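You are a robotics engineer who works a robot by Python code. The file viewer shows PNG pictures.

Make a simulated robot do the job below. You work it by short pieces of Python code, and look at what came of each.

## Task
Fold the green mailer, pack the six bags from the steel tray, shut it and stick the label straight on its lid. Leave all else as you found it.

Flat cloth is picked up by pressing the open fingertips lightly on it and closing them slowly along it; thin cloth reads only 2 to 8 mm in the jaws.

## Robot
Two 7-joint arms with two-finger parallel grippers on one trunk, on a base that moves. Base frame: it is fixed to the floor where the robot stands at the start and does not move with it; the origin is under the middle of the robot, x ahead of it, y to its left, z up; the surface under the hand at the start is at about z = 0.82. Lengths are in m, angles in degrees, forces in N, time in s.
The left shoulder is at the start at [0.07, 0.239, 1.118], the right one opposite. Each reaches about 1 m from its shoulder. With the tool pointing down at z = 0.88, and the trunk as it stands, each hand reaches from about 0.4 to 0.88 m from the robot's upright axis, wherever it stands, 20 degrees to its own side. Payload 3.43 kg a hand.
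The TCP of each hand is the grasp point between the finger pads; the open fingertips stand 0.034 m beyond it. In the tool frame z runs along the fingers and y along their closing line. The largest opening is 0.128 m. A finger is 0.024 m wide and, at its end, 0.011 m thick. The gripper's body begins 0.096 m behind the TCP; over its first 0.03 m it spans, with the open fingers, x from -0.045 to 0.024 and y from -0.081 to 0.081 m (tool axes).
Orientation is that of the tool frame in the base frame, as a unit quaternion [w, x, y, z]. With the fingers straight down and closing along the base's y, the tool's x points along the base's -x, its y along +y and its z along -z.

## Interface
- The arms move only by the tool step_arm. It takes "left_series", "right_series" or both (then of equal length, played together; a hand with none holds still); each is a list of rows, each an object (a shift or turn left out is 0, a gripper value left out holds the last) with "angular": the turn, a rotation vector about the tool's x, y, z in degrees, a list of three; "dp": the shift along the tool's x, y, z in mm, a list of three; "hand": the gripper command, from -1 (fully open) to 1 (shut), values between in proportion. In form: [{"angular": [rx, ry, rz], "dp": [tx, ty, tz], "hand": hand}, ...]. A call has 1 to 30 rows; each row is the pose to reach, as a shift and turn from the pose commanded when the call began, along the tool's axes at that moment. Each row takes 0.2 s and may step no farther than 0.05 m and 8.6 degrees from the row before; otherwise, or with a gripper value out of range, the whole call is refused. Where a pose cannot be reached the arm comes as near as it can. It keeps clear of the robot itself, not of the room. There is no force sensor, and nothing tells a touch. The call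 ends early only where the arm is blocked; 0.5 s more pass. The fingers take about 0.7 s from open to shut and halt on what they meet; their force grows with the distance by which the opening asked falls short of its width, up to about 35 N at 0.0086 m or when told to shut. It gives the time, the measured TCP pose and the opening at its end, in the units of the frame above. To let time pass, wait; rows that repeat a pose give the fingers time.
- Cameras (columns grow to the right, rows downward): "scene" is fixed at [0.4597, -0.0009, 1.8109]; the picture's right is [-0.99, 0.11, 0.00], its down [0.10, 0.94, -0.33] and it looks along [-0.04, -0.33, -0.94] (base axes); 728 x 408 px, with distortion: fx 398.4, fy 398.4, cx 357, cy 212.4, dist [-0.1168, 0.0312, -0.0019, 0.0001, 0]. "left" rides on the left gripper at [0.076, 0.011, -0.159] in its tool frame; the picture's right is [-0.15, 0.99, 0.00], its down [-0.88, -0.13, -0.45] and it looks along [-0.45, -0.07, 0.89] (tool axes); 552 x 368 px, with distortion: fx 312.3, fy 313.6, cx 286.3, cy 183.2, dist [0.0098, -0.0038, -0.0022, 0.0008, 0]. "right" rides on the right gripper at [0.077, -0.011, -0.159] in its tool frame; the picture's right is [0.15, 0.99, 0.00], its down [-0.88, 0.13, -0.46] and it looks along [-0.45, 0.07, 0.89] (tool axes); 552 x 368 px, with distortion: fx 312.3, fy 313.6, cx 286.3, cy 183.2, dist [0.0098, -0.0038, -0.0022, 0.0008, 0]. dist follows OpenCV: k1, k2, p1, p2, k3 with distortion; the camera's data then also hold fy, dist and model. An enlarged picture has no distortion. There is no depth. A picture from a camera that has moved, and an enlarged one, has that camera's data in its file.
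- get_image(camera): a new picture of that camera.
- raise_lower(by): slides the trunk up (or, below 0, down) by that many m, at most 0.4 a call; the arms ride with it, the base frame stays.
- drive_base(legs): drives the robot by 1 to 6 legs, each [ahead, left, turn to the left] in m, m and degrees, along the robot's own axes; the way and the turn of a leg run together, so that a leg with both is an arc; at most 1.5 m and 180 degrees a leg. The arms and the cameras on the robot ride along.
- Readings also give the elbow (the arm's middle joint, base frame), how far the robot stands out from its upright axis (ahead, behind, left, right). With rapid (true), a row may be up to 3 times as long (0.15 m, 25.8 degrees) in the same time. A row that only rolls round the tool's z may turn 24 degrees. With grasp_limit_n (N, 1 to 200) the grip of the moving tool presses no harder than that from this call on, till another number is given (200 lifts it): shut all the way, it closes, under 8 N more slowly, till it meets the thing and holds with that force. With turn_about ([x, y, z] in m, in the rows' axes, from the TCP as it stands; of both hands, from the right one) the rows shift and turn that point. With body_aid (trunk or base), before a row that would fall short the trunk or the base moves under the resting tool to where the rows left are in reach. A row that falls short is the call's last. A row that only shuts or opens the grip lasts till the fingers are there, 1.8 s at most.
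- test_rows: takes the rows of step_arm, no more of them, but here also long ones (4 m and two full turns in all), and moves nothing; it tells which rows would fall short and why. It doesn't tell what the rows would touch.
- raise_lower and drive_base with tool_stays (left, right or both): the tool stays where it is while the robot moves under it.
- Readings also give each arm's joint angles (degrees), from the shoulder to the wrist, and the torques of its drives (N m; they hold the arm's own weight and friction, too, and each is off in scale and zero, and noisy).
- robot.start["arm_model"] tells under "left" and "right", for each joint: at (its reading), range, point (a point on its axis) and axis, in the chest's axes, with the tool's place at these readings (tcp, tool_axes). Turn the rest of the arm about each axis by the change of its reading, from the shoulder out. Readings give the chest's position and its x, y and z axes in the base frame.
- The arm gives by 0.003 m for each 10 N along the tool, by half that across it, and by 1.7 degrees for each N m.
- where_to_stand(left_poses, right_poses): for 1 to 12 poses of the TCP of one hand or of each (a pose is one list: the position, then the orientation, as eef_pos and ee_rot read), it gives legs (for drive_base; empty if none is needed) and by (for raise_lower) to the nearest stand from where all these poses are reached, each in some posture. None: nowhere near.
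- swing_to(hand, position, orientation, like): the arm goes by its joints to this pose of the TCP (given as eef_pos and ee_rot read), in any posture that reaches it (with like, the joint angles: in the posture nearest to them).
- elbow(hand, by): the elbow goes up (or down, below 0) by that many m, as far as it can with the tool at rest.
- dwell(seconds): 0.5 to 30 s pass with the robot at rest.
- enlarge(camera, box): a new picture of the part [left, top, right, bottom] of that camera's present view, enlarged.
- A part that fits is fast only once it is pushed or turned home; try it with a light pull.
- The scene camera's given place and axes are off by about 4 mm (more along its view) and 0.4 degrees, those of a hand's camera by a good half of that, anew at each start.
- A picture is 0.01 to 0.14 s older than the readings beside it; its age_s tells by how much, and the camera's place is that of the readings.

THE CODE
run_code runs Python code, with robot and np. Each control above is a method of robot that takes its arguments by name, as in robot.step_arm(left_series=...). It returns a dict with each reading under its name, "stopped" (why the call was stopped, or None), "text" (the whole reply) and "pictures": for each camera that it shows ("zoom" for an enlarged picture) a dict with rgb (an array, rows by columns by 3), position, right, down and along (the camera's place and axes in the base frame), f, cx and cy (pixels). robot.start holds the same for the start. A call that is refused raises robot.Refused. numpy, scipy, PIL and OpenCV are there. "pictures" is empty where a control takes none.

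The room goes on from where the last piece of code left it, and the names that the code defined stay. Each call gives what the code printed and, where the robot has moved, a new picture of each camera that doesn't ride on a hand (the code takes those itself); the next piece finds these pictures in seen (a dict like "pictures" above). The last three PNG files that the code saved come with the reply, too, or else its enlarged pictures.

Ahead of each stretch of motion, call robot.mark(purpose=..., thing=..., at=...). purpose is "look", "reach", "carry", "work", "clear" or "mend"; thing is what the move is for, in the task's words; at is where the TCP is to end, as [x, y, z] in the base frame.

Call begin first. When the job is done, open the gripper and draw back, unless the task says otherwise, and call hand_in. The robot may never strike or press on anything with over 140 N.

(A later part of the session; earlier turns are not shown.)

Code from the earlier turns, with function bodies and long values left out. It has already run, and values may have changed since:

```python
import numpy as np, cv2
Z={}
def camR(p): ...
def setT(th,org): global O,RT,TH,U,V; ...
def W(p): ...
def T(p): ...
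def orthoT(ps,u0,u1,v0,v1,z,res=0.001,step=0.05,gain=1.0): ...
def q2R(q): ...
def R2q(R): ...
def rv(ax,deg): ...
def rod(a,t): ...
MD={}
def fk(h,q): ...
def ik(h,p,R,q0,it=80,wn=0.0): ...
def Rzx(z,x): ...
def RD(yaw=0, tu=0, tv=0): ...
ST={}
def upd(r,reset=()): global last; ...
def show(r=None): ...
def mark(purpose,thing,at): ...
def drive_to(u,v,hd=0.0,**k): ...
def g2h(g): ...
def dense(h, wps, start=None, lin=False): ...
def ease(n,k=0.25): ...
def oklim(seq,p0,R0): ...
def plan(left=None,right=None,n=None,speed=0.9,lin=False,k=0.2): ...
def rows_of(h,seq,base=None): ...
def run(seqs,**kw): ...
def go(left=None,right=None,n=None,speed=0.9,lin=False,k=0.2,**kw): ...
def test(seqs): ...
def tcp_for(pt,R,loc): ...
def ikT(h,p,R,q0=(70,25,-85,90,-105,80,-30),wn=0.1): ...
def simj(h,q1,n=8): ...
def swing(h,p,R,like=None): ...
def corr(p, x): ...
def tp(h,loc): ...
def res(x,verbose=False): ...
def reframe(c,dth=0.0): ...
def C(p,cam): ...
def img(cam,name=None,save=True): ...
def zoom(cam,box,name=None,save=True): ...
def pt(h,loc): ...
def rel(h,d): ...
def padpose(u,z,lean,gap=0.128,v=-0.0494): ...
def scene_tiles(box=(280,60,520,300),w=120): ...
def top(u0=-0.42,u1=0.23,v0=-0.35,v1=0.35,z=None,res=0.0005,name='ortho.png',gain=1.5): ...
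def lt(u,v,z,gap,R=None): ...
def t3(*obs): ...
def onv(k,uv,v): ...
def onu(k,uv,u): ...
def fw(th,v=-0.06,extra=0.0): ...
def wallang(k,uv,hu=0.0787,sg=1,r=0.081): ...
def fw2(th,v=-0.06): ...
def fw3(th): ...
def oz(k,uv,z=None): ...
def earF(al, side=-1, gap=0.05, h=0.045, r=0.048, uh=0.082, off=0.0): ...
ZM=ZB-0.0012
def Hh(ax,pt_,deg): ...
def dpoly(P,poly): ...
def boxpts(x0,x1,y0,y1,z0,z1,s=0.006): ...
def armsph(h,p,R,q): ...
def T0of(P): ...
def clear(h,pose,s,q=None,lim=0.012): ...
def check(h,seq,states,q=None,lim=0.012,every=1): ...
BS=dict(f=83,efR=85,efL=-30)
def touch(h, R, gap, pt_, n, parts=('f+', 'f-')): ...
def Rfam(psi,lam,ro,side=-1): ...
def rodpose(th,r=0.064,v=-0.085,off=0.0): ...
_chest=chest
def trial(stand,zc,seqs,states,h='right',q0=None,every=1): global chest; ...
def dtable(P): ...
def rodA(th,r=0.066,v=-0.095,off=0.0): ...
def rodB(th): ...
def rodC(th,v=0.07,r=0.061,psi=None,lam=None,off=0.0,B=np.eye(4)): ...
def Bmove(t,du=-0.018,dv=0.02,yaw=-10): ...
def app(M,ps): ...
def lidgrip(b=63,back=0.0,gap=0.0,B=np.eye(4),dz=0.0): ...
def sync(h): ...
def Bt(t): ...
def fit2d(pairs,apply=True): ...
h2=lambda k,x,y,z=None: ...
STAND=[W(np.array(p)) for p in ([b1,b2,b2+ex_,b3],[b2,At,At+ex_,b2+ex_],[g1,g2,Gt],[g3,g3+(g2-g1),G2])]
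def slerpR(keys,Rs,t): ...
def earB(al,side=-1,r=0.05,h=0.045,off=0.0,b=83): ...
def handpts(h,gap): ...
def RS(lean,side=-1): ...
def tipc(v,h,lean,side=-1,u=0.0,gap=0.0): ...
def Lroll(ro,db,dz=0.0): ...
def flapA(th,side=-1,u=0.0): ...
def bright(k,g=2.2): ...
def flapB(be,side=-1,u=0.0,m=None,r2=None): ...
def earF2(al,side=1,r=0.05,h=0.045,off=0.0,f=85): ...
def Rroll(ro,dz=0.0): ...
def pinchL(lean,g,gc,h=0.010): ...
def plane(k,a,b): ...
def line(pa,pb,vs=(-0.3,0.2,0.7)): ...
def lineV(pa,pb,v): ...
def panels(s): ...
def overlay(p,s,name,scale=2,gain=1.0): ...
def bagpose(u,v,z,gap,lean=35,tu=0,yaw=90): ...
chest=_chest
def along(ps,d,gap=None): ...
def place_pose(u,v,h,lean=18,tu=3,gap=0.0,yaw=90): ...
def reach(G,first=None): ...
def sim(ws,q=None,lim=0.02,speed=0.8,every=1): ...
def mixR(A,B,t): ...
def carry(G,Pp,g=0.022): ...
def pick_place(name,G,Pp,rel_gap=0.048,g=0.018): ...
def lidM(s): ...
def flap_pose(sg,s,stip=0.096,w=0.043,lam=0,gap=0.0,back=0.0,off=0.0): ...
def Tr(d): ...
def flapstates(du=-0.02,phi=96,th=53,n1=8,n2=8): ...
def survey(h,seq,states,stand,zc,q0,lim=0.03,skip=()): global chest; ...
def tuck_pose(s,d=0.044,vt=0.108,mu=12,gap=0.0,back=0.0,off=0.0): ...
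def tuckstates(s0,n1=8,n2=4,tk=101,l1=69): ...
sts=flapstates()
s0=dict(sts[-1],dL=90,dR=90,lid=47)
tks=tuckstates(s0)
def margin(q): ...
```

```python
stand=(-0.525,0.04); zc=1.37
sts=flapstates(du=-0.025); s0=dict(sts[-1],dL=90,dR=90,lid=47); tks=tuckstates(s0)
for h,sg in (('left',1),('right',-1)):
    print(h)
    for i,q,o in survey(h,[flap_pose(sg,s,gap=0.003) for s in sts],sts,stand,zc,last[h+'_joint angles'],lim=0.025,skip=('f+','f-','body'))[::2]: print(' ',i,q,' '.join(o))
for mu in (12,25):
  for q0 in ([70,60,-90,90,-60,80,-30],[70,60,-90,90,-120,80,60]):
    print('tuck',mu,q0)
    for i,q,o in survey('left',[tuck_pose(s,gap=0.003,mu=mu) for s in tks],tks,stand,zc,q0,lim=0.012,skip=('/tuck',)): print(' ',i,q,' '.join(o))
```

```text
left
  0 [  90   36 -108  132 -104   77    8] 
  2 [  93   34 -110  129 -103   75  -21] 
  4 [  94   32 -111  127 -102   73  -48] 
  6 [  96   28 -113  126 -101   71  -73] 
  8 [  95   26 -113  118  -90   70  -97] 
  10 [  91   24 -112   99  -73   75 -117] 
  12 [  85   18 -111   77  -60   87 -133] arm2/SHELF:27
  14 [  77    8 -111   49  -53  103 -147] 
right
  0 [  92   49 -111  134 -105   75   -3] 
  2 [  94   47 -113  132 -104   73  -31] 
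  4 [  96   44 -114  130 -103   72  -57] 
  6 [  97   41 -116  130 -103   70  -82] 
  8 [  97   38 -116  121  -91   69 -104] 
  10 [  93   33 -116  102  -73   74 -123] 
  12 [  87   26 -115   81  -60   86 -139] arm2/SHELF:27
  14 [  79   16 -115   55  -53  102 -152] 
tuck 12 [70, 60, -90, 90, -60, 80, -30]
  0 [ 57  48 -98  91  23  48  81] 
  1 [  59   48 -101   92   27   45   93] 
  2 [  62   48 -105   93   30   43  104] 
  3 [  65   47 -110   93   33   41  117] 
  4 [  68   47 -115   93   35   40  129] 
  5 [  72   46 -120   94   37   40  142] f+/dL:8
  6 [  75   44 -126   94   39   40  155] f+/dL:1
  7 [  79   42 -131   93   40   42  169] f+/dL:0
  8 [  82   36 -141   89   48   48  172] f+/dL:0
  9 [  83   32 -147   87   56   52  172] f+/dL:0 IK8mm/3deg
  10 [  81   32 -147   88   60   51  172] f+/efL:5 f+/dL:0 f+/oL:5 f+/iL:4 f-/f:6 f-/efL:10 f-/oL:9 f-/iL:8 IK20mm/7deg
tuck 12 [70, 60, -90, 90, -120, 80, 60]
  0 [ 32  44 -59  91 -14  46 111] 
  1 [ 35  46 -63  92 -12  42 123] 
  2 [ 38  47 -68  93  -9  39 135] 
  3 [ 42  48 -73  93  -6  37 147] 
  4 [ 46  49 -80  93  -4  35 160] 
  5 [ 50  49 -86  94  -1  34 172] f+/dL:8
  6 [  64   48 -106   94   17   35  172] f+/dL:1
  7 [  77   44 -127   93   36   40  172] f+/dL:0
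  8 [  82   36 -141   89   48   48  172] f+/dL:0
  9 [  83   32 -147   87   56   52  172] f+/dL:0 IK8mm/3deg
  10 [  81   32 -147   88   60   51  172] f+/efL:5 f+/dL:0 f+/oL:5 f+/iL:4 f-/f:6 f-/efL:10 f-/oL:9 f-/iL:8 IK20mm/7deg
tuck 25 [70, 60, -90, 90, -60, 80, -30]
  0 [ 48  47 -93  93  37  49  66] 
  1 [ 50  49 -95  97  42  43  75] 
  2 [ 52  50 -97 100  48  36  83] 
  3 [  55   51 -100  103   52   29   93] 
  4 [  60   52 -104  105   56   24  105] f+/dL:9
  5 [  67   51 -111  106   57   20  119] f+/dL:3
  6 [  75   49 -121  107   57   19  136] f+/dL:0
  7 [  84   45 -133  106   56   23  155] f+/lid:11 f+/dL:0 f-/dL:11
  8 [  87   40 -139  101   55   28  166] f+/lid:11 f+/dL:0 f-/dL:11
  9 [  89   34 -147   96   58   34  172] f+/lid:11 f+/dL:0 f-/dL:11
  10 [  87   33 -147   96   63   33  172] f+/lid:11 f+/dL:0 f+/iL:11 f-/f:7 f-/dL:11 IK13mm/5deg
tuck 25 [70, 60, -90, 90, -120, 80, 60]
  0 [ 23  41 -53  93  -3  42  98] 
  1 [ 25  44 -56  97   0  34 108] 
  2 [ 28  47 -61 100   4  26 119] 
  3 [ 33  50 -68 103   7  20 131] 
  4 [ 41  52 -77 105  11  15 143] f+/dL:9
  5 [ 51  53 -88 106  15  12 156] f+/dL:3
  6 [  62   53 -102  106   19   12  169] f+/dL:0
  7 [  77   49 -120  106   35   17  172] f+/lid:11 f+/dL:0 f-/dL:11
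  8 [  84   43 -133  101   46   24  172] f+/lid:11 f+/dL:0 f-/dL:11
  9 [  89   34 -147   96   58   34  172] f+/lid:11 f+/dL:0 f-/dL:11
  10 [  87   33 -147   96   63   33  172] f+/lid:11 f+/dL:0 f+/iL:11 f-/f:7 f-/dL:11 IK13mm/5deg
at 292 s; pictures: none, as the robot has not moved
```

```python
def tuck_pose(s,d=0.044,vt=0.108,mu=12,gap=0.0,back=0.0,off=0.0,cam=1):
    M=lidM(s)@Hh([0,1,0],[-.313,0,ZM],s.get('tuck',0))
    m=np.radians(mu); z=np.array([-np.sin(m),-np.cos(m),0]); x=cam*np.array([np.cos(m),-np.sin(m),0]); R=np.c_[x,np.cross(z,x),z]
    return app(M,(np.array([-0.313-d,vt,ZM+off])-z*(0.034+back),R,gap))
def flapstates(d=(-0.025,0.05),phi=96,th=51,n1=8,n2=8):
    d=np.array([d[0],d[1],0])
    o=[dict(BS,dL=a,dR=a,B=Tr(d*a/phi)) for a in np.linspace(0,phi,n1)]
    o+=[dict(BS,dL=phi,dR=phi,lid=a,b=87+2*a/th,B=Tr(d)) for a in np.linspace(0,th,n2)[1:]]
    return o
def path(start,wps,n=None,speed=0.8,h='left'):
    f,tot=dense(h,wps,start=start); n=n or int(np.ceil(tot/speed*1.15)); return [f(t) for t in ease(n,0.2)]
sts=flapstates(); s1=dict(sts[-1],dL=90); s2=dict(s1,dR=90); tks=tuckstates(s2)
def left_transit(s1,cam):
    a=flap_pose(1,dict(s1,dL=93),gap=0.022); b=(a[0]+[0.045,0.003,0.003],a[1],0.022)
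    pre=tuck_pose(s1,gap=0.035,back=0.05,cam=cam); g=tuck_pose(s1,gap=0.035,cam=cam)
    c=(b[0]+[0.005,0.05,0.0],mixR(a[1],pre[1],0.15),0.025); d=((c[0]+pre[0])/2+[0,0.02,0],mixR(a[1],pre[1],0.6),0.03)
    return [a,b,c,d,pre,g]
stand=(-0.53,0.08); zc=1.39
for cam in (1,-1):
    fl=[flap_pose(1,s,gap=0.003) for s in sts]; tr=path(fl[-1],left_transit(s1,cam)); tk=[tuck_pose(s,gap=0.003,cam=cam) for s in tks]
    print('cam',cam,len(tr))
    for i,q,o in survey('left',fl+tr+tk,sts+[s1]*len(tr)+tks,stand,zc,last['left_joint angles'],lim=0.01,skip=('f+/tuck','f-/tuck','/dL'))[::2]: print(' ',i,q,' '.join(o))
```

```text
cam 1 25
  0 [  88   29 -108  128 -106   77   11] 
  2 [  91   30 -111  126 -105   74  -19] 
  4 [  93   29 -114  125 -104   71  -47] 
  6 [  95   28 -116  125 -103   69  -74] 
  8 [  95   27 -116  116  -91   67  -98] 
  10 [  91   24 -115   97  -72   73 -119] 
  12 [  84   18 -113   75  -60   85 -136] 
  14 [  75    7 -114   44  -53  103 -151] 
  16 [  75    6 -114   42  -53  104 -150] 
  18 [  75    2 -118   26  -49  107 -162] 
  20 [  79   16 -115   48  -48   92 -163] arm2/SHELF:11
  22 [  79   26 -111   61  -48   80 -166] arm2/SHELF:12
  24 [  78   34 -107   70  -48   70 -171] 
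  26 [  63   42  -82   78  -59   69 -172] 
  28 [  34   34  -32   83  -83   86 -172] 
  30 [  24   33  -20   90  -83   82 -172] IK15mm/7deg
  32 [  10   26   -5   94  -84   84 -172] IK62mm/19deg
  34 [   6   19    2   99  -83   84 -172] IK59mm/24deg
  36 [   6   -7   25   99  -92  108 -172] IK104mm/33deg
  38 [   4  -11   23   99  -92  108 -172] IK124mm/37deg
  40 [   2  -14   22   99  -94  108 -172] IK143mm/39deg
  42 [   9    7    5   89  -84   83 -172] IK36mm/10deg
  44 [  13   10    3   87  -86   83 -151] 
  46 [  14   12    0   87  -88   84 -122] 
  48 [  15   13   -2   83  -89   87 -105] 
  50 [ 18  13  -4  75 -89  88 -99] f+/efL:5 f+/oL:5 f+/iL:4 f-/f:6 f-/efL:9 f-/oL:9 f-/iL:8
cam -1 25
  0 [  88   29 -108  128 -106   77   11] 
  2 [  91   30 -111  126 -105   74  -19] 
  4 [  93   29 -114  125 -104   71  -47] 
  6 [  95   28 -116  125 -103   69  -74] 
  8 [  95   27 -116  116  -91   67  -98] 
  10 [  91   24 -115   97  -72   73 -119] 
  12 [  84   18 -113   75  -60   85 -136] 
  14 [  75    7 -114   44  -53  103 -151] 
  16 [  75    6 -114   41  -53  104 -150] 
  18 [  72   -2 -114   15  -53  113 -161] IK6mm/4deg
  20 [  70    3 -111   15  -47  112 -154] IK14mm/10deg
  22 [  68    7 -107   15  -40  112 -144] IK21mm/13deg
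  24 [  66   10 -103   15  -33  112 -133] IK25mm/15deg
  26 [  63   13  -99   15  -25  112 -122] IK27mm/14deg
  28 [  60   16  -97   15  -17  114 -111] IK21mm/8deg
  30 [  62   25 -109   33    3  107 -104] 
  32 [  61   35 -107   52    9   91  -98] 
  34 [  60   42 -106   67   15   76  -96] 
  36 [  58   48 -104   80   23   61  -96] 
  38 [  58   47 -103   84   26   54  -97] 
  40 [  58   45 -103   85   26   52  -97] 
  42 [  63   45 -110   86   32   48  -73] 
  44 [  69   44 -119   87   37   45  -48] 
  46 [  75   41 -130   87   40   46  -21] 
  48 [  77   37 -137   83   42   50   -1] 
  50 [  75   32 -141   75   42   56   12] f+/f:6 f+/efL:9 f+/oL:9 f+/iL:8 f-/efL:5 f-/oL:5 f-/iL:4
at 292 s; pictures: none, as the robot has not moved
```

```python
DRV=np.array([-0.107,0.0,0.12])
preL=flap_pose(1,BS,stip=0.10,gap=0.04,back=0.066); preR=flap_pose(-1,BS,stip=0.10,gap=0.04,back=0.066)
print(np.round(preL[0],4),np.round(preR[0],4))
p,R=ST['left']
LW=[(p-R[:,2]*0.05,R,0.058),(np.array([0.012,0.085,0.992]),RD(90,4,12),0.05),(preL[0]-DRV,preL[1],0.04)]
RW=[(np.array([0.05,-0.225,1.05]),mixR(ST['right'][1],preR[1],0.6),0.04),(preR[0]-DRV,preR[1],0.04)]
S=plan(left=LW,right=RW,speed=0.7)
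ql=check('left',S['left'],BS,lim=0.02); qr=check('right',S['right'],BS,lim=0.02)
for d in [DRV*[0,0,0.5],DRV*[0,0,1],DRV*[0.5,0,1],DRV*[0.75,0,1],DRV]:
    for h,w,q in (('left',LW,ql),('right',RW,qr)):
        chest=lambda:(np.array([-0.398,0.079,1.272])+d,np.eye(3))
        print(d,h,clear(h,(w[-1][0]+d,w[-1][1],w[-1][2]),BS,q,0.035)[1])
chest=_chest
test(S)
```

```text
[-0.0934  0.178   1.1146] [-0.0934 -0.178   1.1146]
l 0 [-0.004  0.046  0.93 ] [  83   21 -103  122  -98   61    9] body/lid:19
l 1 [0.001 0.056 0.957] [  86   23 -101  123  -94   62    8] 
l 2 [0.009 0.073 0.985] [  90   23 -101  125  -93   66   11] 
l 3 [0.012 0.096 0.993] [  93   24 -102  128  -94   70   13] 
l 4 [0.013 0.123 0.994] [  95   25 -103  130  -95   72   14] 
l 5 [0.014 0.156 0.995] [  97   27 -105  133  -96   75   15] 
l 6 [0.014 0.178 0.995] [  97   29 -107  134  -97   77   16] 
r 0 [ 0.071 -0.275  1.108] [ 117   66 -110  124  -79   87  -26] 
r 1 [ 0.064 -0.256  1.087] [ 114   64 -111  127  -82   84  -23] 
r 2 [ 0.057 -0.239  1.066] [ 112   63 -112  130  -85   82  -20] 
r 3 [ 0.048 -0.221  1.045] [ 110   61 -113  132  -88   79  -17] 
r 4 [ 0.037 -0.204  1.026] [ 108   59 -114  135  -92   77  -13] 
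r 5 [ 0.023 -0.188  1.006] [ 105   57 -115  138  -96   75   -9] 
r 6 [ 0.014 -0.178  0.995] [ 104   56 -115  140  -99   75   -6] 
[-0.    0.    0.06] left []
[-0.    0.    0.06] right []
[-0.    0.    0.12] left []
[-0.    0.    0.12] right []
[-0.0535  0.      0.12  ] left []
[-0.0535  0.      0.12  ] right []
[-0.0803  0.      0.12  ] left ['f+/lid:33', 'f+/dL:28']
[-0.0803  0.      0.12  ] right ['f-/lid:33', 'f-/dR:28']
[-0.107  0.     0.12 ] left []
[-0.107  0.     0.12 ] right []
7 rows: every row is in reach
at 296 s; pictures: scene
```

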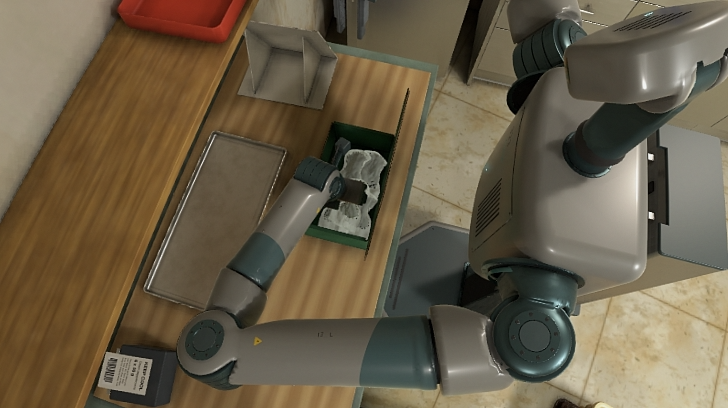

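```python
mark('reach','dust flaps of the mailer lid',preL[0])
r=run(S,grasp_limit_n=200); show()
img('left','l1'); bright('l1',1.3)
img('right','r1'); bright('r1',1.3)
zoom('scene',[280,90,440,270],'sc1'); bright('sc1',1.3)
```

```text
left T [0.0145 0.1765 0.9955] err mm [ 0.9 -1.5  0.9] rot err [ 0.2  0.2 -0. ] gap 0.04 q [97.5, 28.8, -106.6, 134.9, -97.4, 77.1, 16.2] tau [18.05, 3.07, 7.29, -2.08, 0.04, -0.12, 0.16] elb [0.05 0.5  1.32]
right T [ 0.0134 -0.1776  0.9953] err mm [-0.2  0.4  0.7] rot err [-0.1  0.2 -0.2] gap 0.0397 q [102.5, 56.1, -114.3, 140.5, -99.5, 75.6, -5.2] tau [18.08, -1.6, 3.36, 1.29, -0.2, -0.34, -0.29] elb [-0.07 -0.5   1.32]
t 298.9 stopped None base [0.0768, -0.1818, -20.6] chest [-0.399  0.079  1.274]
at 299 s; pictures: scene, l1.png, r1.png, sc1.png
```

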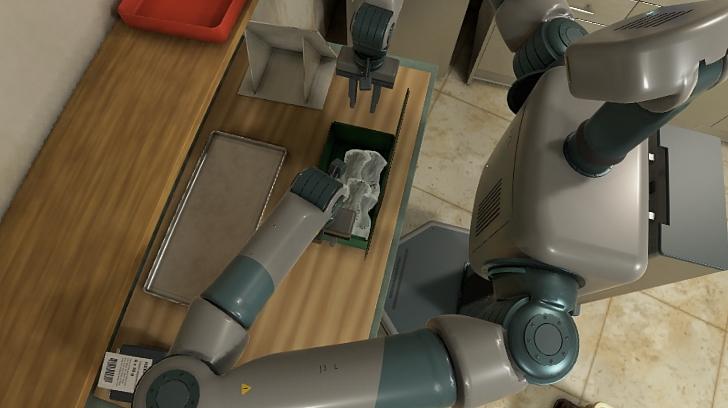

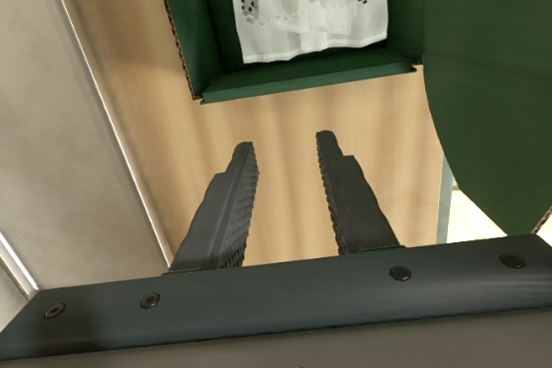

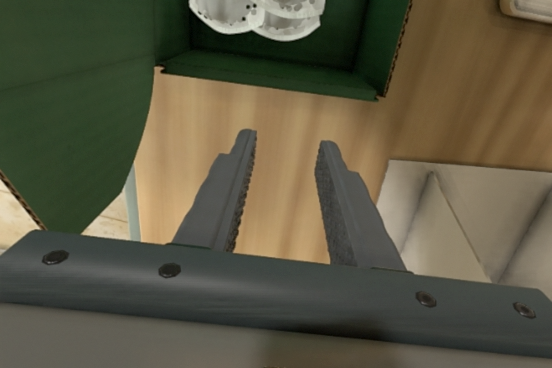

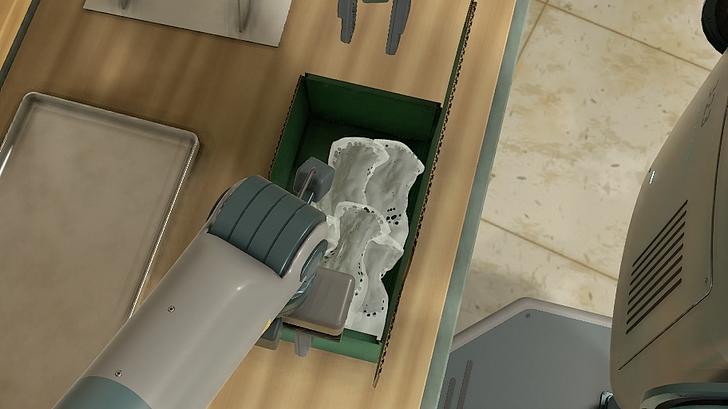

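```python
zoom('left',[200,0,440,110],'l2'); bright('l2',1.3)
for z in (0.837,0.85): print(z,[np.round(oz('l1',uv,z),4) for uv in [(245,63),(320,48),(386,39)]],[np.round(oz('r1',uv,z+0.01),4) for uv in [(230,33),(288,40)]])
overlay(Z['l1'],BS,'ov.png',gain=1.5); overlay(Z['r1'],BS,'ov2.png',gain=1.5)
```

```text
0.837 [array([0.0551, 0.129 , 0.837 ]), array([-0.017 ,  0.1262,  0.837 ]), array([-0.0766,  0.1275,  0.837 ])] [array([-0.0378, -0.1181,  0.847 ]), array([ 0.0129, -0.1164,  0.847 ])]
0.85 [array([0.0526, 0.1277, 0.85  ]), array([-0.0165,  0.1251,  0.85  ]), array([-0.0737,  0.1263,  0.85  ])] [array([-0.0364, -0.1174,  0.86  ]), array([ 0.0122, -0.1158,  0.86  ])]
at 299 s; pictures: l2.png, ov.png, ov2.png
```

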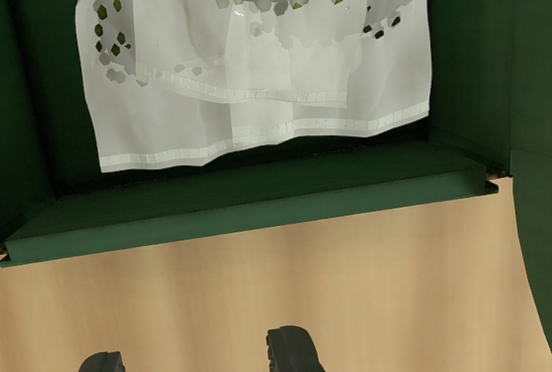

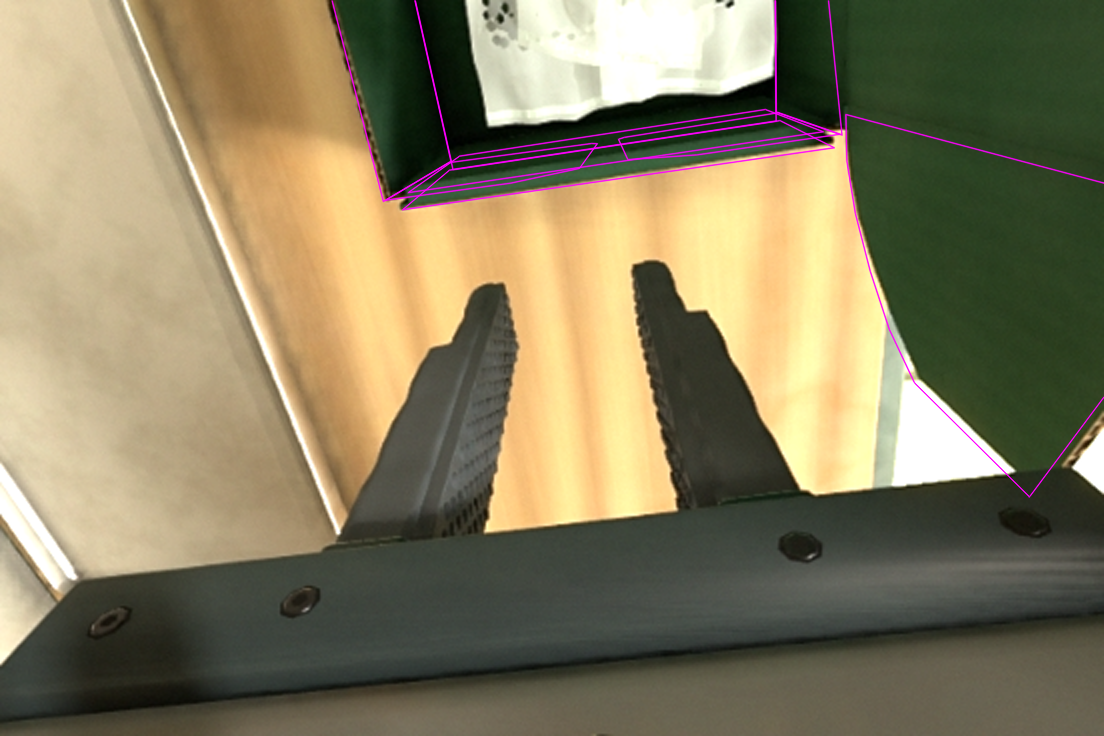

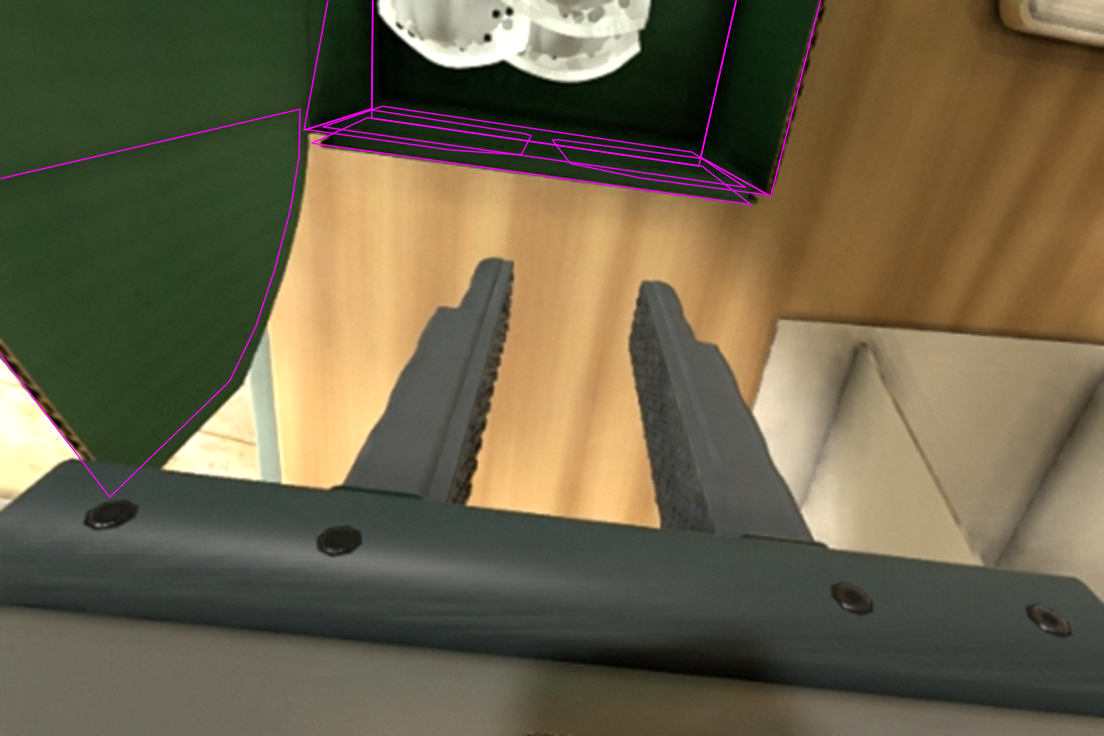

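```python
r=robot.raise_lower(by=0.12); upd(r,('left','right')); show()
r=drive_to(-0.506,0.079); show()
img('left','l1'); img('right','r1')
overlay(Z['l1'],BS,'ov.png',gain=1.5); overlay(Z['r1'],BS,'ov2.png',gain=1.5)
```

```text
left T [0.0154 0.1775 1.1151] err mm [0. 0. 0.] rot err [0. 0. 0.] gap 0.04 q [97.8, 28.6, -107.2, 134.8, -97.5, 76.6, 16.4] tau [17.7, 2.3, 8.0, -1.91, -0.01, -0.36, 0.3] elb [0.06 0.5  1.44]
right T [ 0.0148 -0.1786  1.1137] err mm [0. 0. 0.] rot err [0. 0. 0.] gap 0.0397 q [103.4, 56.0, -115.6, 140.4, -99.7, 74.8, -5.2] tau [17.84, -2.59, 3.19, 1.48, -0.39, -0.31, -0.2] elb [-0.07 -0.5   1.44]
t 301.2 stopped None base [0.0768, -0.1818, -20.6] chest [-0.396  0.079  1.395]
left T [-0.0835  0.171   1.1155] err mm [0. 0. 0.] rot err [0. 0. 0.] gap 0.04 q [97.9, 28.6, -107.2, 134.8, -97.4, 76.6, 16.3] tau [19.18, 3.08, 7.95, -1.72, -0.04, -0.25, 0.25] elb [-0.04  0.49  1.44]
right T [-0.0872 -0.1835  1.1143] err mm [0. 0. 0.] rot err [0. 0. 0.] gap 0.0397 q [103.4, 56.1, -115.5, 140.5, -99.7, 74.7, -5.7] tau [18.72, -1.5, 3.55, 1.89, -0.38, -0.15, -0.21] elb [-0.18 -0.5   1.44]
t 303.2 stopped None base [-0.0133, -0.1518, -21.1] chest [-0.495  0.077  1.395]
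at 303 s; pictures: scene, r1.png, ov.png, ov2.png
```

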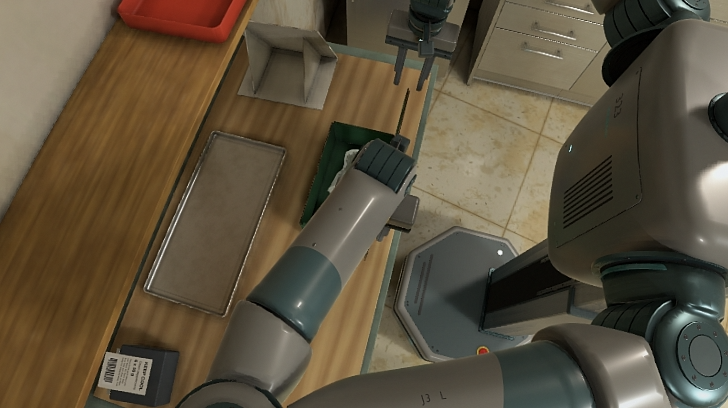

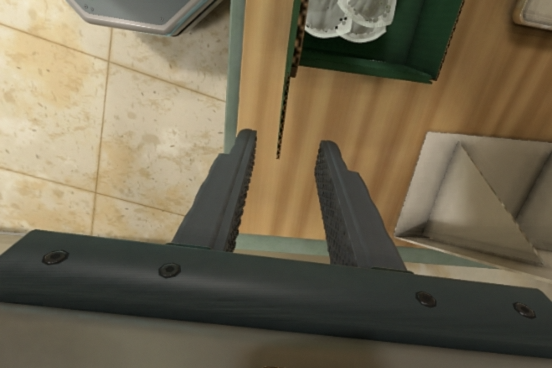

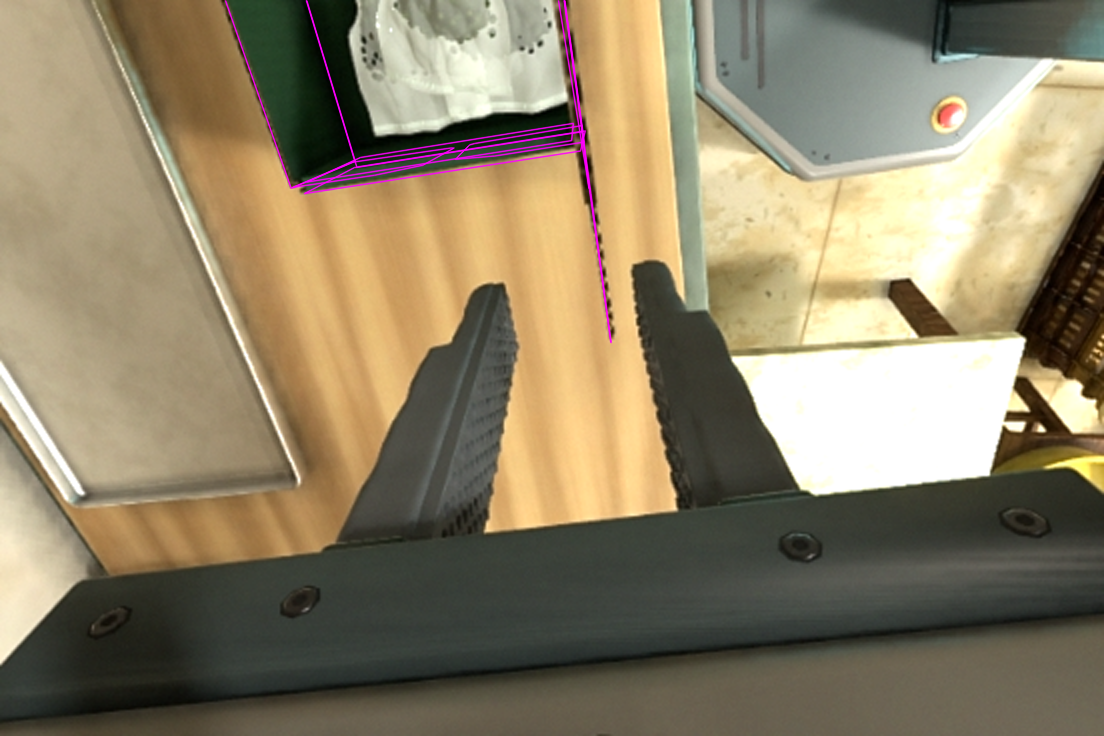

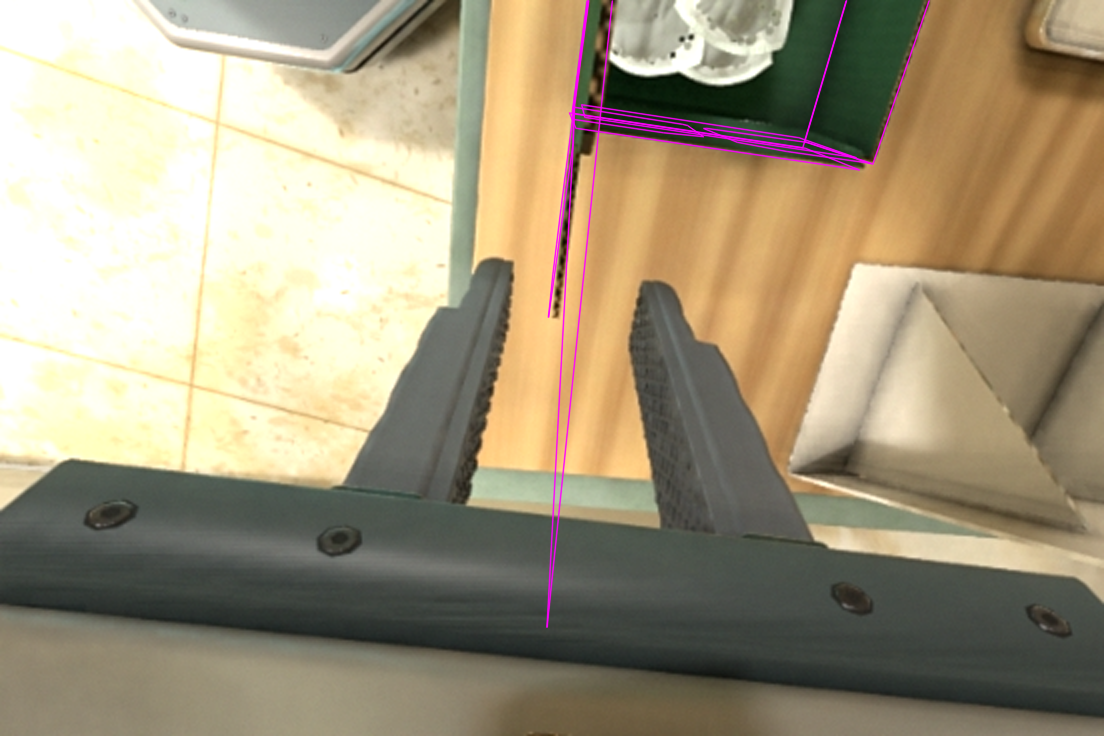

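```python
FK=dict(stip=0.100,w=0.043)
PHI=99
sts=flapstates(phi=PHI,th=51); s1=dict(sts[-1],dL=90); s2=dict(s1,dR=90); tks=tuckstates(s2)
def RZX(z,xhint):
    z=np.array(z,float); z/=np.linalg.norm(z); x=np.array(xhint,float); x-=z*(x@z); x/=np.linalg.norm(x); return np.c_[x,np.cross(z,x),z]
def left_transit(s1):
    a=flap_pose(1,dict(s1,dL=94),gap=0.022,**FK); b=(a[0]+[0.042,0.003,0.002],a[1],0.022)
    pre=tuck_pose(s1,gap=0.035,back=0.045,cam=-1); g=tuck_pose(s1,gap=0.035,cam=-1)
    tipb=b[0]+b[1][:,2]*0.034; tipp=pre[0]+pre[1][:,2]*0.034; out=[a,b]
    for t,dv,du in ((0.12,0.045,-0.005),(0.45,0.055,-0.03),(0.75,0.05,-0.018)):
        R=mixR(a[1],pre[1],t); tip=tipb+(tipp-tipb)*t; tip[1]=tipb[1]+dv; tip[0]+=du
        out.append((tip-R[:,2]*0.034,R,0.022+0.013*t))
    return out+[pre,g]
def right_exit(s1):
    a=flap_pose(-1,dict(s1,dR=94),gap=0.022,**FK); b=(a[0]+[0.042,-0.003,0.002],a[1],0.022)
    tipb=b[0]+b[1][:,2]*0.034; out=[a,b]
    for d,R,g in (((-0.005,-0.045,0.0),RD(3,50,-3),0.012),((-0.06,-0.075,0.0),RD(0,36,-12),0.004),((-0.10,-0.085,0.03),RD(-5,12,-20),0.0),((-0.10,-0.06,0.11),RD(-10,-5,-22),0.0)):
        out.append((tipb+d-R[:,2]*0.034,R,g))
    return out
stand=(-0.495,0.077); zc=1.395
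fl=[flap_pose(1,s,gap=0.003,**FK) for s in sts]; tr=path(fl[-1],left_transit(s1)); tk=[tuck_pose(s,gap=0.003,cam=-1) for s in tks]
print(len(tr))
for i,q,o in survey('left',fl+tr+tk,sts+[s1]*len(tr)+tks,stand,zc,last['left_joint angles'],lim=0.015,skip=('f+/tuck','f-/tuck'))[::2]: print(' ',i,q,' '.join(o))
fr=[flap_pose(-1,s,gap=0.003,**FK) for s in sts]; ex=path(fr[-1],right_exit(s2),h='right')
for i,q,o in survey('right',fr+ex,sts+[s2]*len(ex),stand,zc,last['right_joint angles'],lim=0.02)[::2]: print(' ',i,q,' '.join(o))
```

```text
25
  0 [  88   29 -110  133 -108   77   17] f+/dL:1 f-/dL:1
  2 [  91   30 -113  132 -107   74  -13] f+/dL:2 f-/dL:1
  4 [  94   29 -116  131 -106   71  -42] f+/dL:1 f-/dL:2
  6 [  96   27 -118  130 -106   68  -69] f+/dL:2 f-/dL:1
  8 [  97   26 -120  122  -94   64  -95] f+/dL:1 f-/dL:2 body/tuck:7
  10 [  93   24 -118  104  -73   68 -118] f+/dL:2 f-/dL:1 body/tuck:7
  12 [  86   19 -116   83  -59   81 -135] f+/dL:2 f-/dL:1 body/tuck:7 arm2/SHELF:24
  14 [  77   11 -116   57  -50   97 -149] f+/dL:1 f-/dL:2 body/tuck:7
  16 [  77   11 -117   56  -50   97 -145] f+/dL:8 f-/dL:12
  18 [  74    6 -116   36  -48  107 -153] f-/dL:8
  20 [  71    9 -115   27  -43  115 -151] 
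  22 [  74    7 -147   26   -5  115 -152] IK5mm/1deg
  24 [  72   13 -144   30    0  115 -143] 
  26 [  72   18 -142   35    8  112 -134] 
  28 [  71   23 -140   42   15  108 -126] 
  30 [  72   28 -139   52   22  100 -120] 
  32 [  73   34 -139   62   29   92 -116] 
  34 [  74   39 -139   73   37   82 -114] 
  36 [  74   43 -137   85   46   70 -115] 
  38 [  74   42 -135   89   50   64 -117] 
  40 [  74   41 -134   90   51   62 -118] 
  42 [  78   39 -140   91   58   59  -94] 
  44 [  81   37 -147   92   62   57  -68] 
  46 [  82   37 -147   92   57   52  -36] f-/dL:1
  48 [  81   35 -147   88   52   53  -12] f+/dL:13 f-/dL:0
  50 [  77   32 -147   81   49   56    4] f+/f:6 f+/efL:9 f+/dL:13 f+/oL:9 f+/iL:8 f-/efL:5 f-/dL:0 f-/oL:5 f-/iL:4
  0 [  88   56 -111  138 -111   76   -5] f+/dR:1 f-/dR:1
  2 [  90   52 -113  136 -110   74  -31] f+/dR:1 f-/dR:2
  4 [  92   46 -115  134 -109   72  -55] f+/dR:2 f-/dR:1
  6 [  94   40 -117  134 -108   71  -78] f+/dR:1 f-/dR:2
  8 [  95   36 -117  125  -96   68 -100] f+/dR:2 f-/dR:1 body/tuck:7
  10 [  92   32 -116  107  -76   71 -121] f+/dR:1 f-/dR:2 body/tuck:7
  12 [  85   26 -115   85  -62   82 -138] f+/dR:1 f-/dR:2 body/tuck:7 arm2/SHELF:24
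  14 [  77   17 -115   60  -53   98 -152] f+/dR:2 f-/dR:1 body/tuck:7
  16 [  77   16 -116   56  -53   99 -150] f+/dR:12 f-/dR:8
  18 [  77   18 -116   49  -53  103 -158] 
  20 [  81   35 -115   79  -58   84 -149] arm2/STAND1:17 arm2/SHELF:30
  22 [  85   46 -116   98  -66   69 -141] 
  24 [  88   56 -117  113  -77   58 -131] 
  26 [  92   63 -117  126  -90   52 -114] 
  28 [  96   65 -115  134  -98   52 -101]
at 303 s; pictures: none, as the robot has not moved
```

```python
gL=flap_pose(1,BS,gap=0.022,**FK); gR=flap_pose(-1,BS,gap=0.022,**FK)
gL=(gL[0]+[0.0003,0,0],gL[1],0.022); gR=(gR[0]+[0.001,0,0],gR[1],0.022)
LW=[(along(gL,-0.038,0.035)),gL]; RW=[(along(gR,-0.038,0.035)),gR]
mark('reach','dust flaps of the mailer lid',gL[0])
r=go(left=LW,right=RW,speed=0.45); show()
img('left','l1'); img('right','r1')
r=run({'left':[(gL[0],gL[1],0.0)],'right':[(gR[0],gR[1],0.0)]}); show()
img('left','l2',save=False); img('right','r2',save=False)
overlay(Z['l2'],BS,'ov.png',gain=1.5,scale=1.5); overlay(Z['r2'],BS,'ov2.png',gain=1.5,scale=1.5)
```

```text
left T [-0.0891  0.1765  1.0483] err mm [ 0.6 -1.5 -0.4] rot err [-0.  -0.1 -0. ] gap 0.0222 q [91.0, 28.5, -112.3, 133.7, -108.0, 74.8, 18.5] tau [17.99, 3.91, 7.07, -0.12, -0.15, -0.31, 0.26] elb [-0.04  0.49  1.39]
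right T [-0.09   -0.1778  1.0489] err mm [-1.1  0.2  0.2] rot err [ 0.2  0.1 -0.2] gap 0.0219 q [95.2, 53.7, -119.0, 138.2, -110.2, 71.1, -2.7] tau [18.28, 0.11, 2.75, 3.07, -0.39, -0.3, -0.25] elb [-0.16 -0.49  1.4 ]
t 304.6 stopped None base [-0.0133, -0.1518, -21.1] chest [-0.498  0.077  1.393]
left T [-0.0894  0.1764  1.0483] err mm [ 0.3 -1.6 -0.4] rot err [-0.1 -0.1  0.1] gap 0.0018 q [91.0, 28.4, -112.3, 133.8, -108.1, 74.8, 18.5] tau [18.6, 1.47, 7.73, -0.61, -0.14, -0.63, 0.24] elb [-0.04  0.49  1.39]
right T [-0.09  -0.178  1.048] err mm [-1.   0.  -0.7] rot err [ 0.2 -0.1 -0.2] gap 0.0019 q [95.1, 54.0, -119.0, 138.5, -110.8, 71.1, -2.4] tau [18.33, -0.17, 3.3, 3.19, -0.15, -0.59, -0.3] elb [-0.16 -0.49  1.4 ]
t 305.5 stopped None base [-0.0133, -0.1518, -21.1] chest [-0.498  0.077  1.393]
at 306 s; pictures: scene, r1.png, ov.png, ov2.png
```

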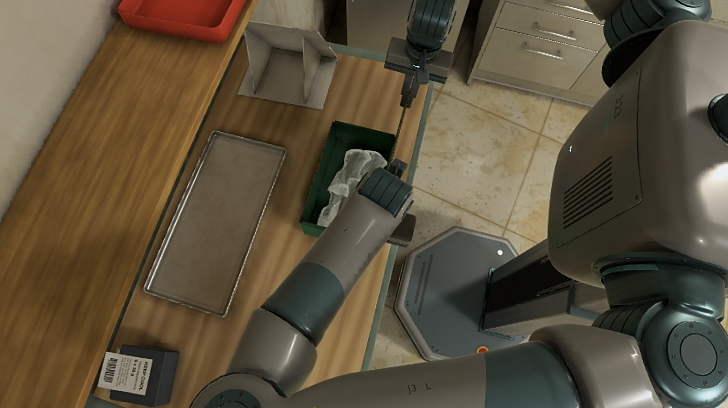

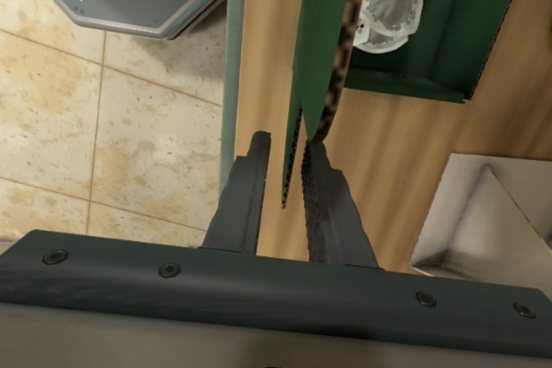

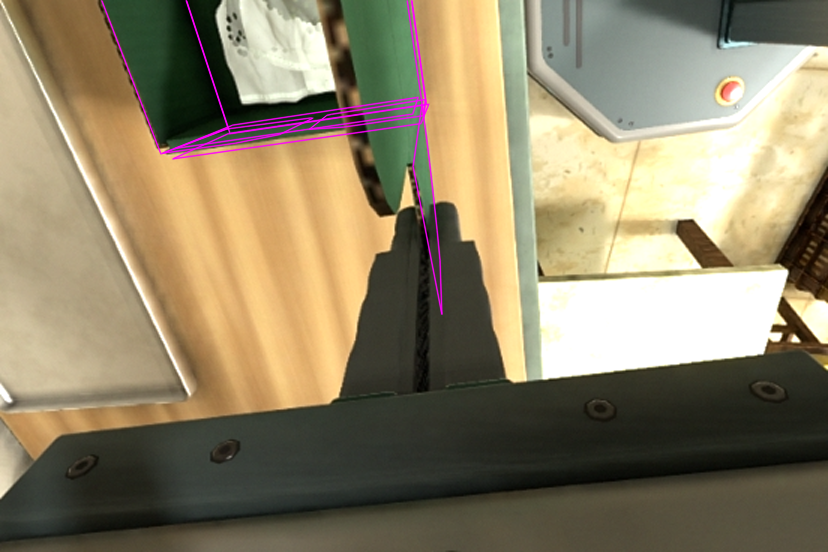

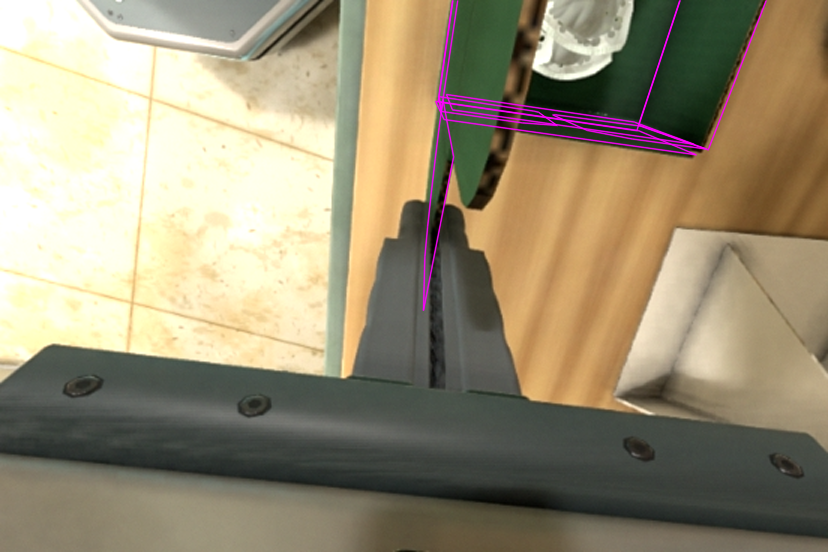

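```python
FL=dict(stip=0.100,w=0.042); FR=dict(stip=0.100,w=0.043)
D=np.array([-0.024,0.05,0])
ts_=ease(16,0.2)
ss=[dict(BS,dL=PHI*t,dR=PHI*t,B=Tr(D*t)) for t in ts_]
S={'left':[flap_pose(1,s,gap=0.0,**FL) for s in ss],'right':[flap_pose(-1,s,gap=0.0,**FR) for s in ss]}
print(oklim(S['left'],*ST['left']),oklim(S['right'],*ST['right']))
test(S)
mark('work','dust flaps of the mailer lid',S['left'][-1][0])
r=run(S); show(); cur=ss[-1]
img('left','l2',save=False); img('right','r2',save=False)
overlay(Z['l2'],cur,'ov.png',gain=1.5,scale=1.5); overlay(Z['r2'],cur,'ov2.png',gain=1.5,scale=1.5)
zoom('scene',[290,90,450,290],'sc1',save=False); overlay(Z['sc1'],cur,'ov3.png',gain=1.5,scale=1.5)
```

```text
True True
16 rows: every row is in reach
left T [-0.0725  0.1788  1.0516] err mm [0.  0.3 0.7] rot err [ 0.1 -0.1  0.2] gap 0.0018 q [100.0, 25.0, -122.2, 131.7, -105.9, 64.2, -79.9] tau [16.75, 2.29, 6.76, -0.54, 0.04, -0.56, 0.21] elb [-0.03  0.47  1.45]
right T [-0.0723 -0.077   1.0524] err mm [-0.7  1.2  1.5] rot err [-0.   0.   0.3] gap 0.0019 q [100.9, 33.2, -124.4, 134.0, -107.2, 64.1, -86.8] tau [23.34, -1.51, 4.32, 2.57, -0.62, -0.9, -0.23] elb [-0.07 -0.38  1.45]
t 310.8 stopped None base [-0.0133, -0.1518, -21.1] chest [-0.498  0.077  1.394]
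at 311 s; pictures: scene, ov.png, ov2.png, ov3.png
```

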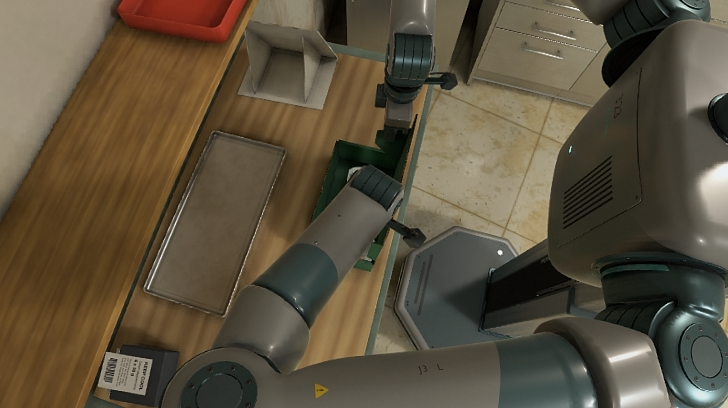

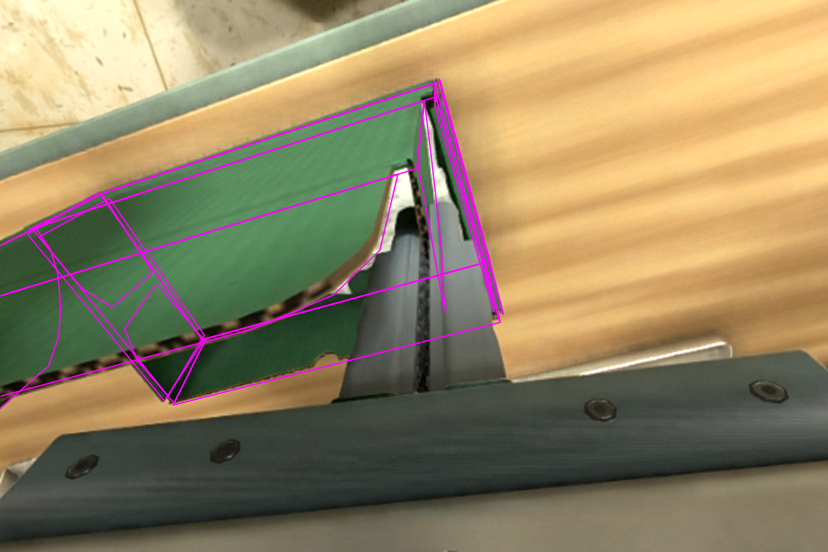

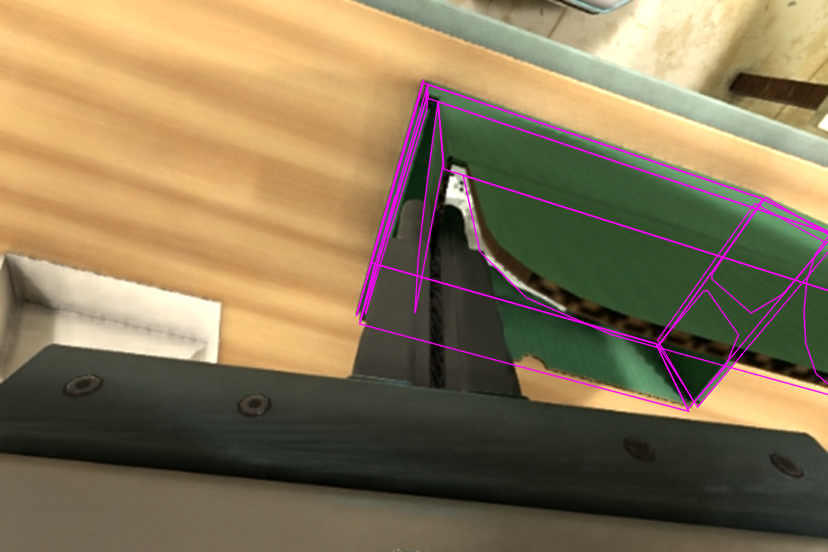

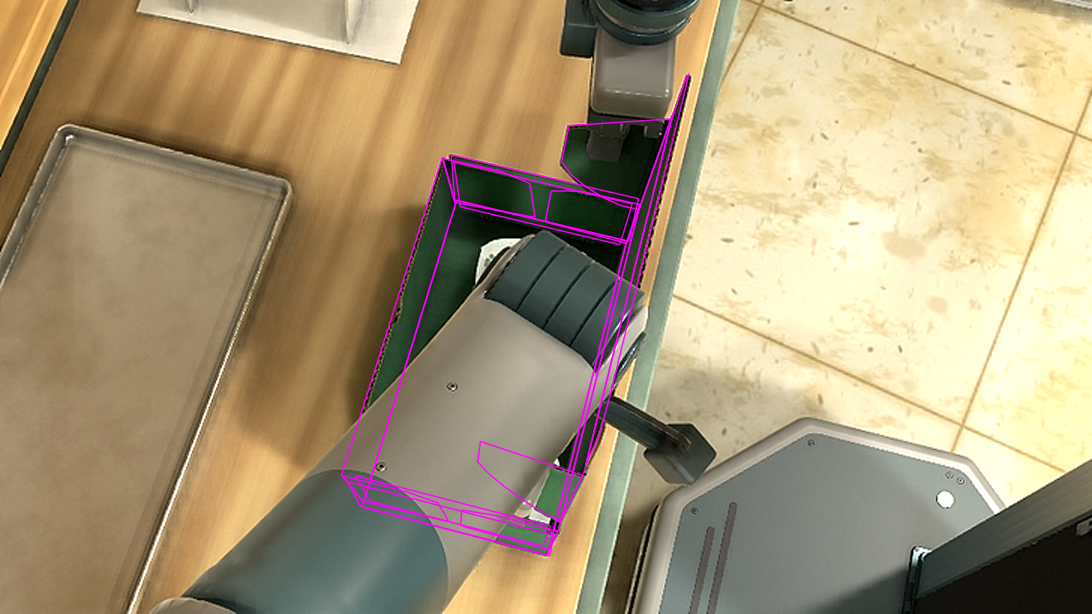

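```python
zoom('left',[235,45,345,140],'l3'); bright('l3',2.2)
zoom('right',[235,45,345,140],'r3'); bright('r3',2.4)
```

```text
at 311 s; pictures: l3.png, r3.png
```

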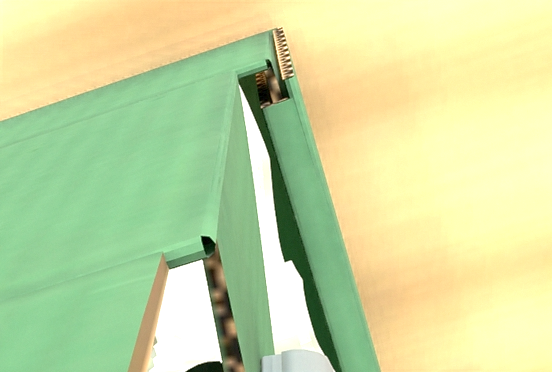

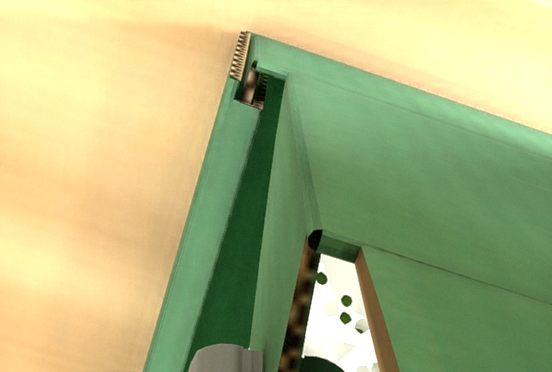

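```python
ss=[dict(cur,lid=51*t,b=87+2*t) for t in ease(11,0.22)]
S={'left':[flap_pose(1,s,gap=0.0,**FL) for s in ss],'right':[flap_pose(-1,s,gap=0.0,**FR) for s in ss]}
print(oklim(S['left'],*ST['left']),oklim(S['right'],*ST['right']))
test(S)
check('left',S['left'],ss,lim=0.02,every=5); check('right',S['right'],ss,lim=0.02,every=5)
mark('work','mailer lid',S['left'][-1][0])
r=run(S); show(); cur=ss[-1]
img('left','l2',save=False); img('right','r2',save=False)
overlay(Z['l2'],cur,'ov.png',gain=1.5,scale=1.5); overlay(Z['r2'],cur,'ov2.png',gain=1.5,scale=1.5)
zoom('scene',[290,90,450,290],'sc1',save=False); overlay(Z['sc1'],cur,'ov3.png',gain=1.5,scale=1.5)
```

```text
True True
11 rows: every row is in reach
l 0 [-0.066  0.178  1.049] [ 100   25 -122  128 -101   63  -86] f+/dL:0 f-/dL:0 body/tuck:6
l 5 [-0.009  0.178  1.017] [  91   22 -119   95  -65   72 -126] f+/dL:0 f-/dL:0 body/tuck:6
l 10 [0.025 0.178 0.969] [  78   11 -117   56  -49   97 -150] f+/dL:0 f-/dL:0 body/tuck:6
r 0 [-0.065 -0.078  1.049] [ 101   33 -125  130 -103   62  -92] f+/dR:0 f-/dR:0 body/tuck:7
r 5 [-0.008 -0.078  1.016] [  93   28 -121   97  -65   72 -131] f+/dR:0 f-/dR:0 body/tuck:7
r 10 [ 0.026 -0.078  0.969] [  79   15 -120   59  -49   97 -154] f+/dR:0 f-/dR:0 body/tuck:7
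left T [0.0254 0.1776 0.9689] err mm [ 0.2 -0.8 -0.4] rot err [-0.3 -0.3  0.2] gap 0.0018 q [77.4, 12.3, -114.8, 58.9, -51.3, 96.2, -148.0] tau [22.47, 3.84, 5.79, -2.35, 0.24, 0.65, 0.12] elb [-0.02  0.38  1.29]
right T [ 0.0246 -0.0788  0.9715] err mm [-1.3 -0.5  2.9] rot err [-0.4 -0.2  0. ] gap 0.0019 q [79.1, 16.4, -118.2, 60.8, -51.2, 96.5, -151.8] tau [30.92, 1.98, 2.75, -0.59, 0.15, 0.83, -0.39] elb [-0.02 -0.26  1.3 ]
t 313.9 stopped None base [-0.0133, -0.1518, -21.1] chest [-0.496  0.079  1.397]
at 314 s; pictures: scene, ov.png, ov2.png, ov3.png
```

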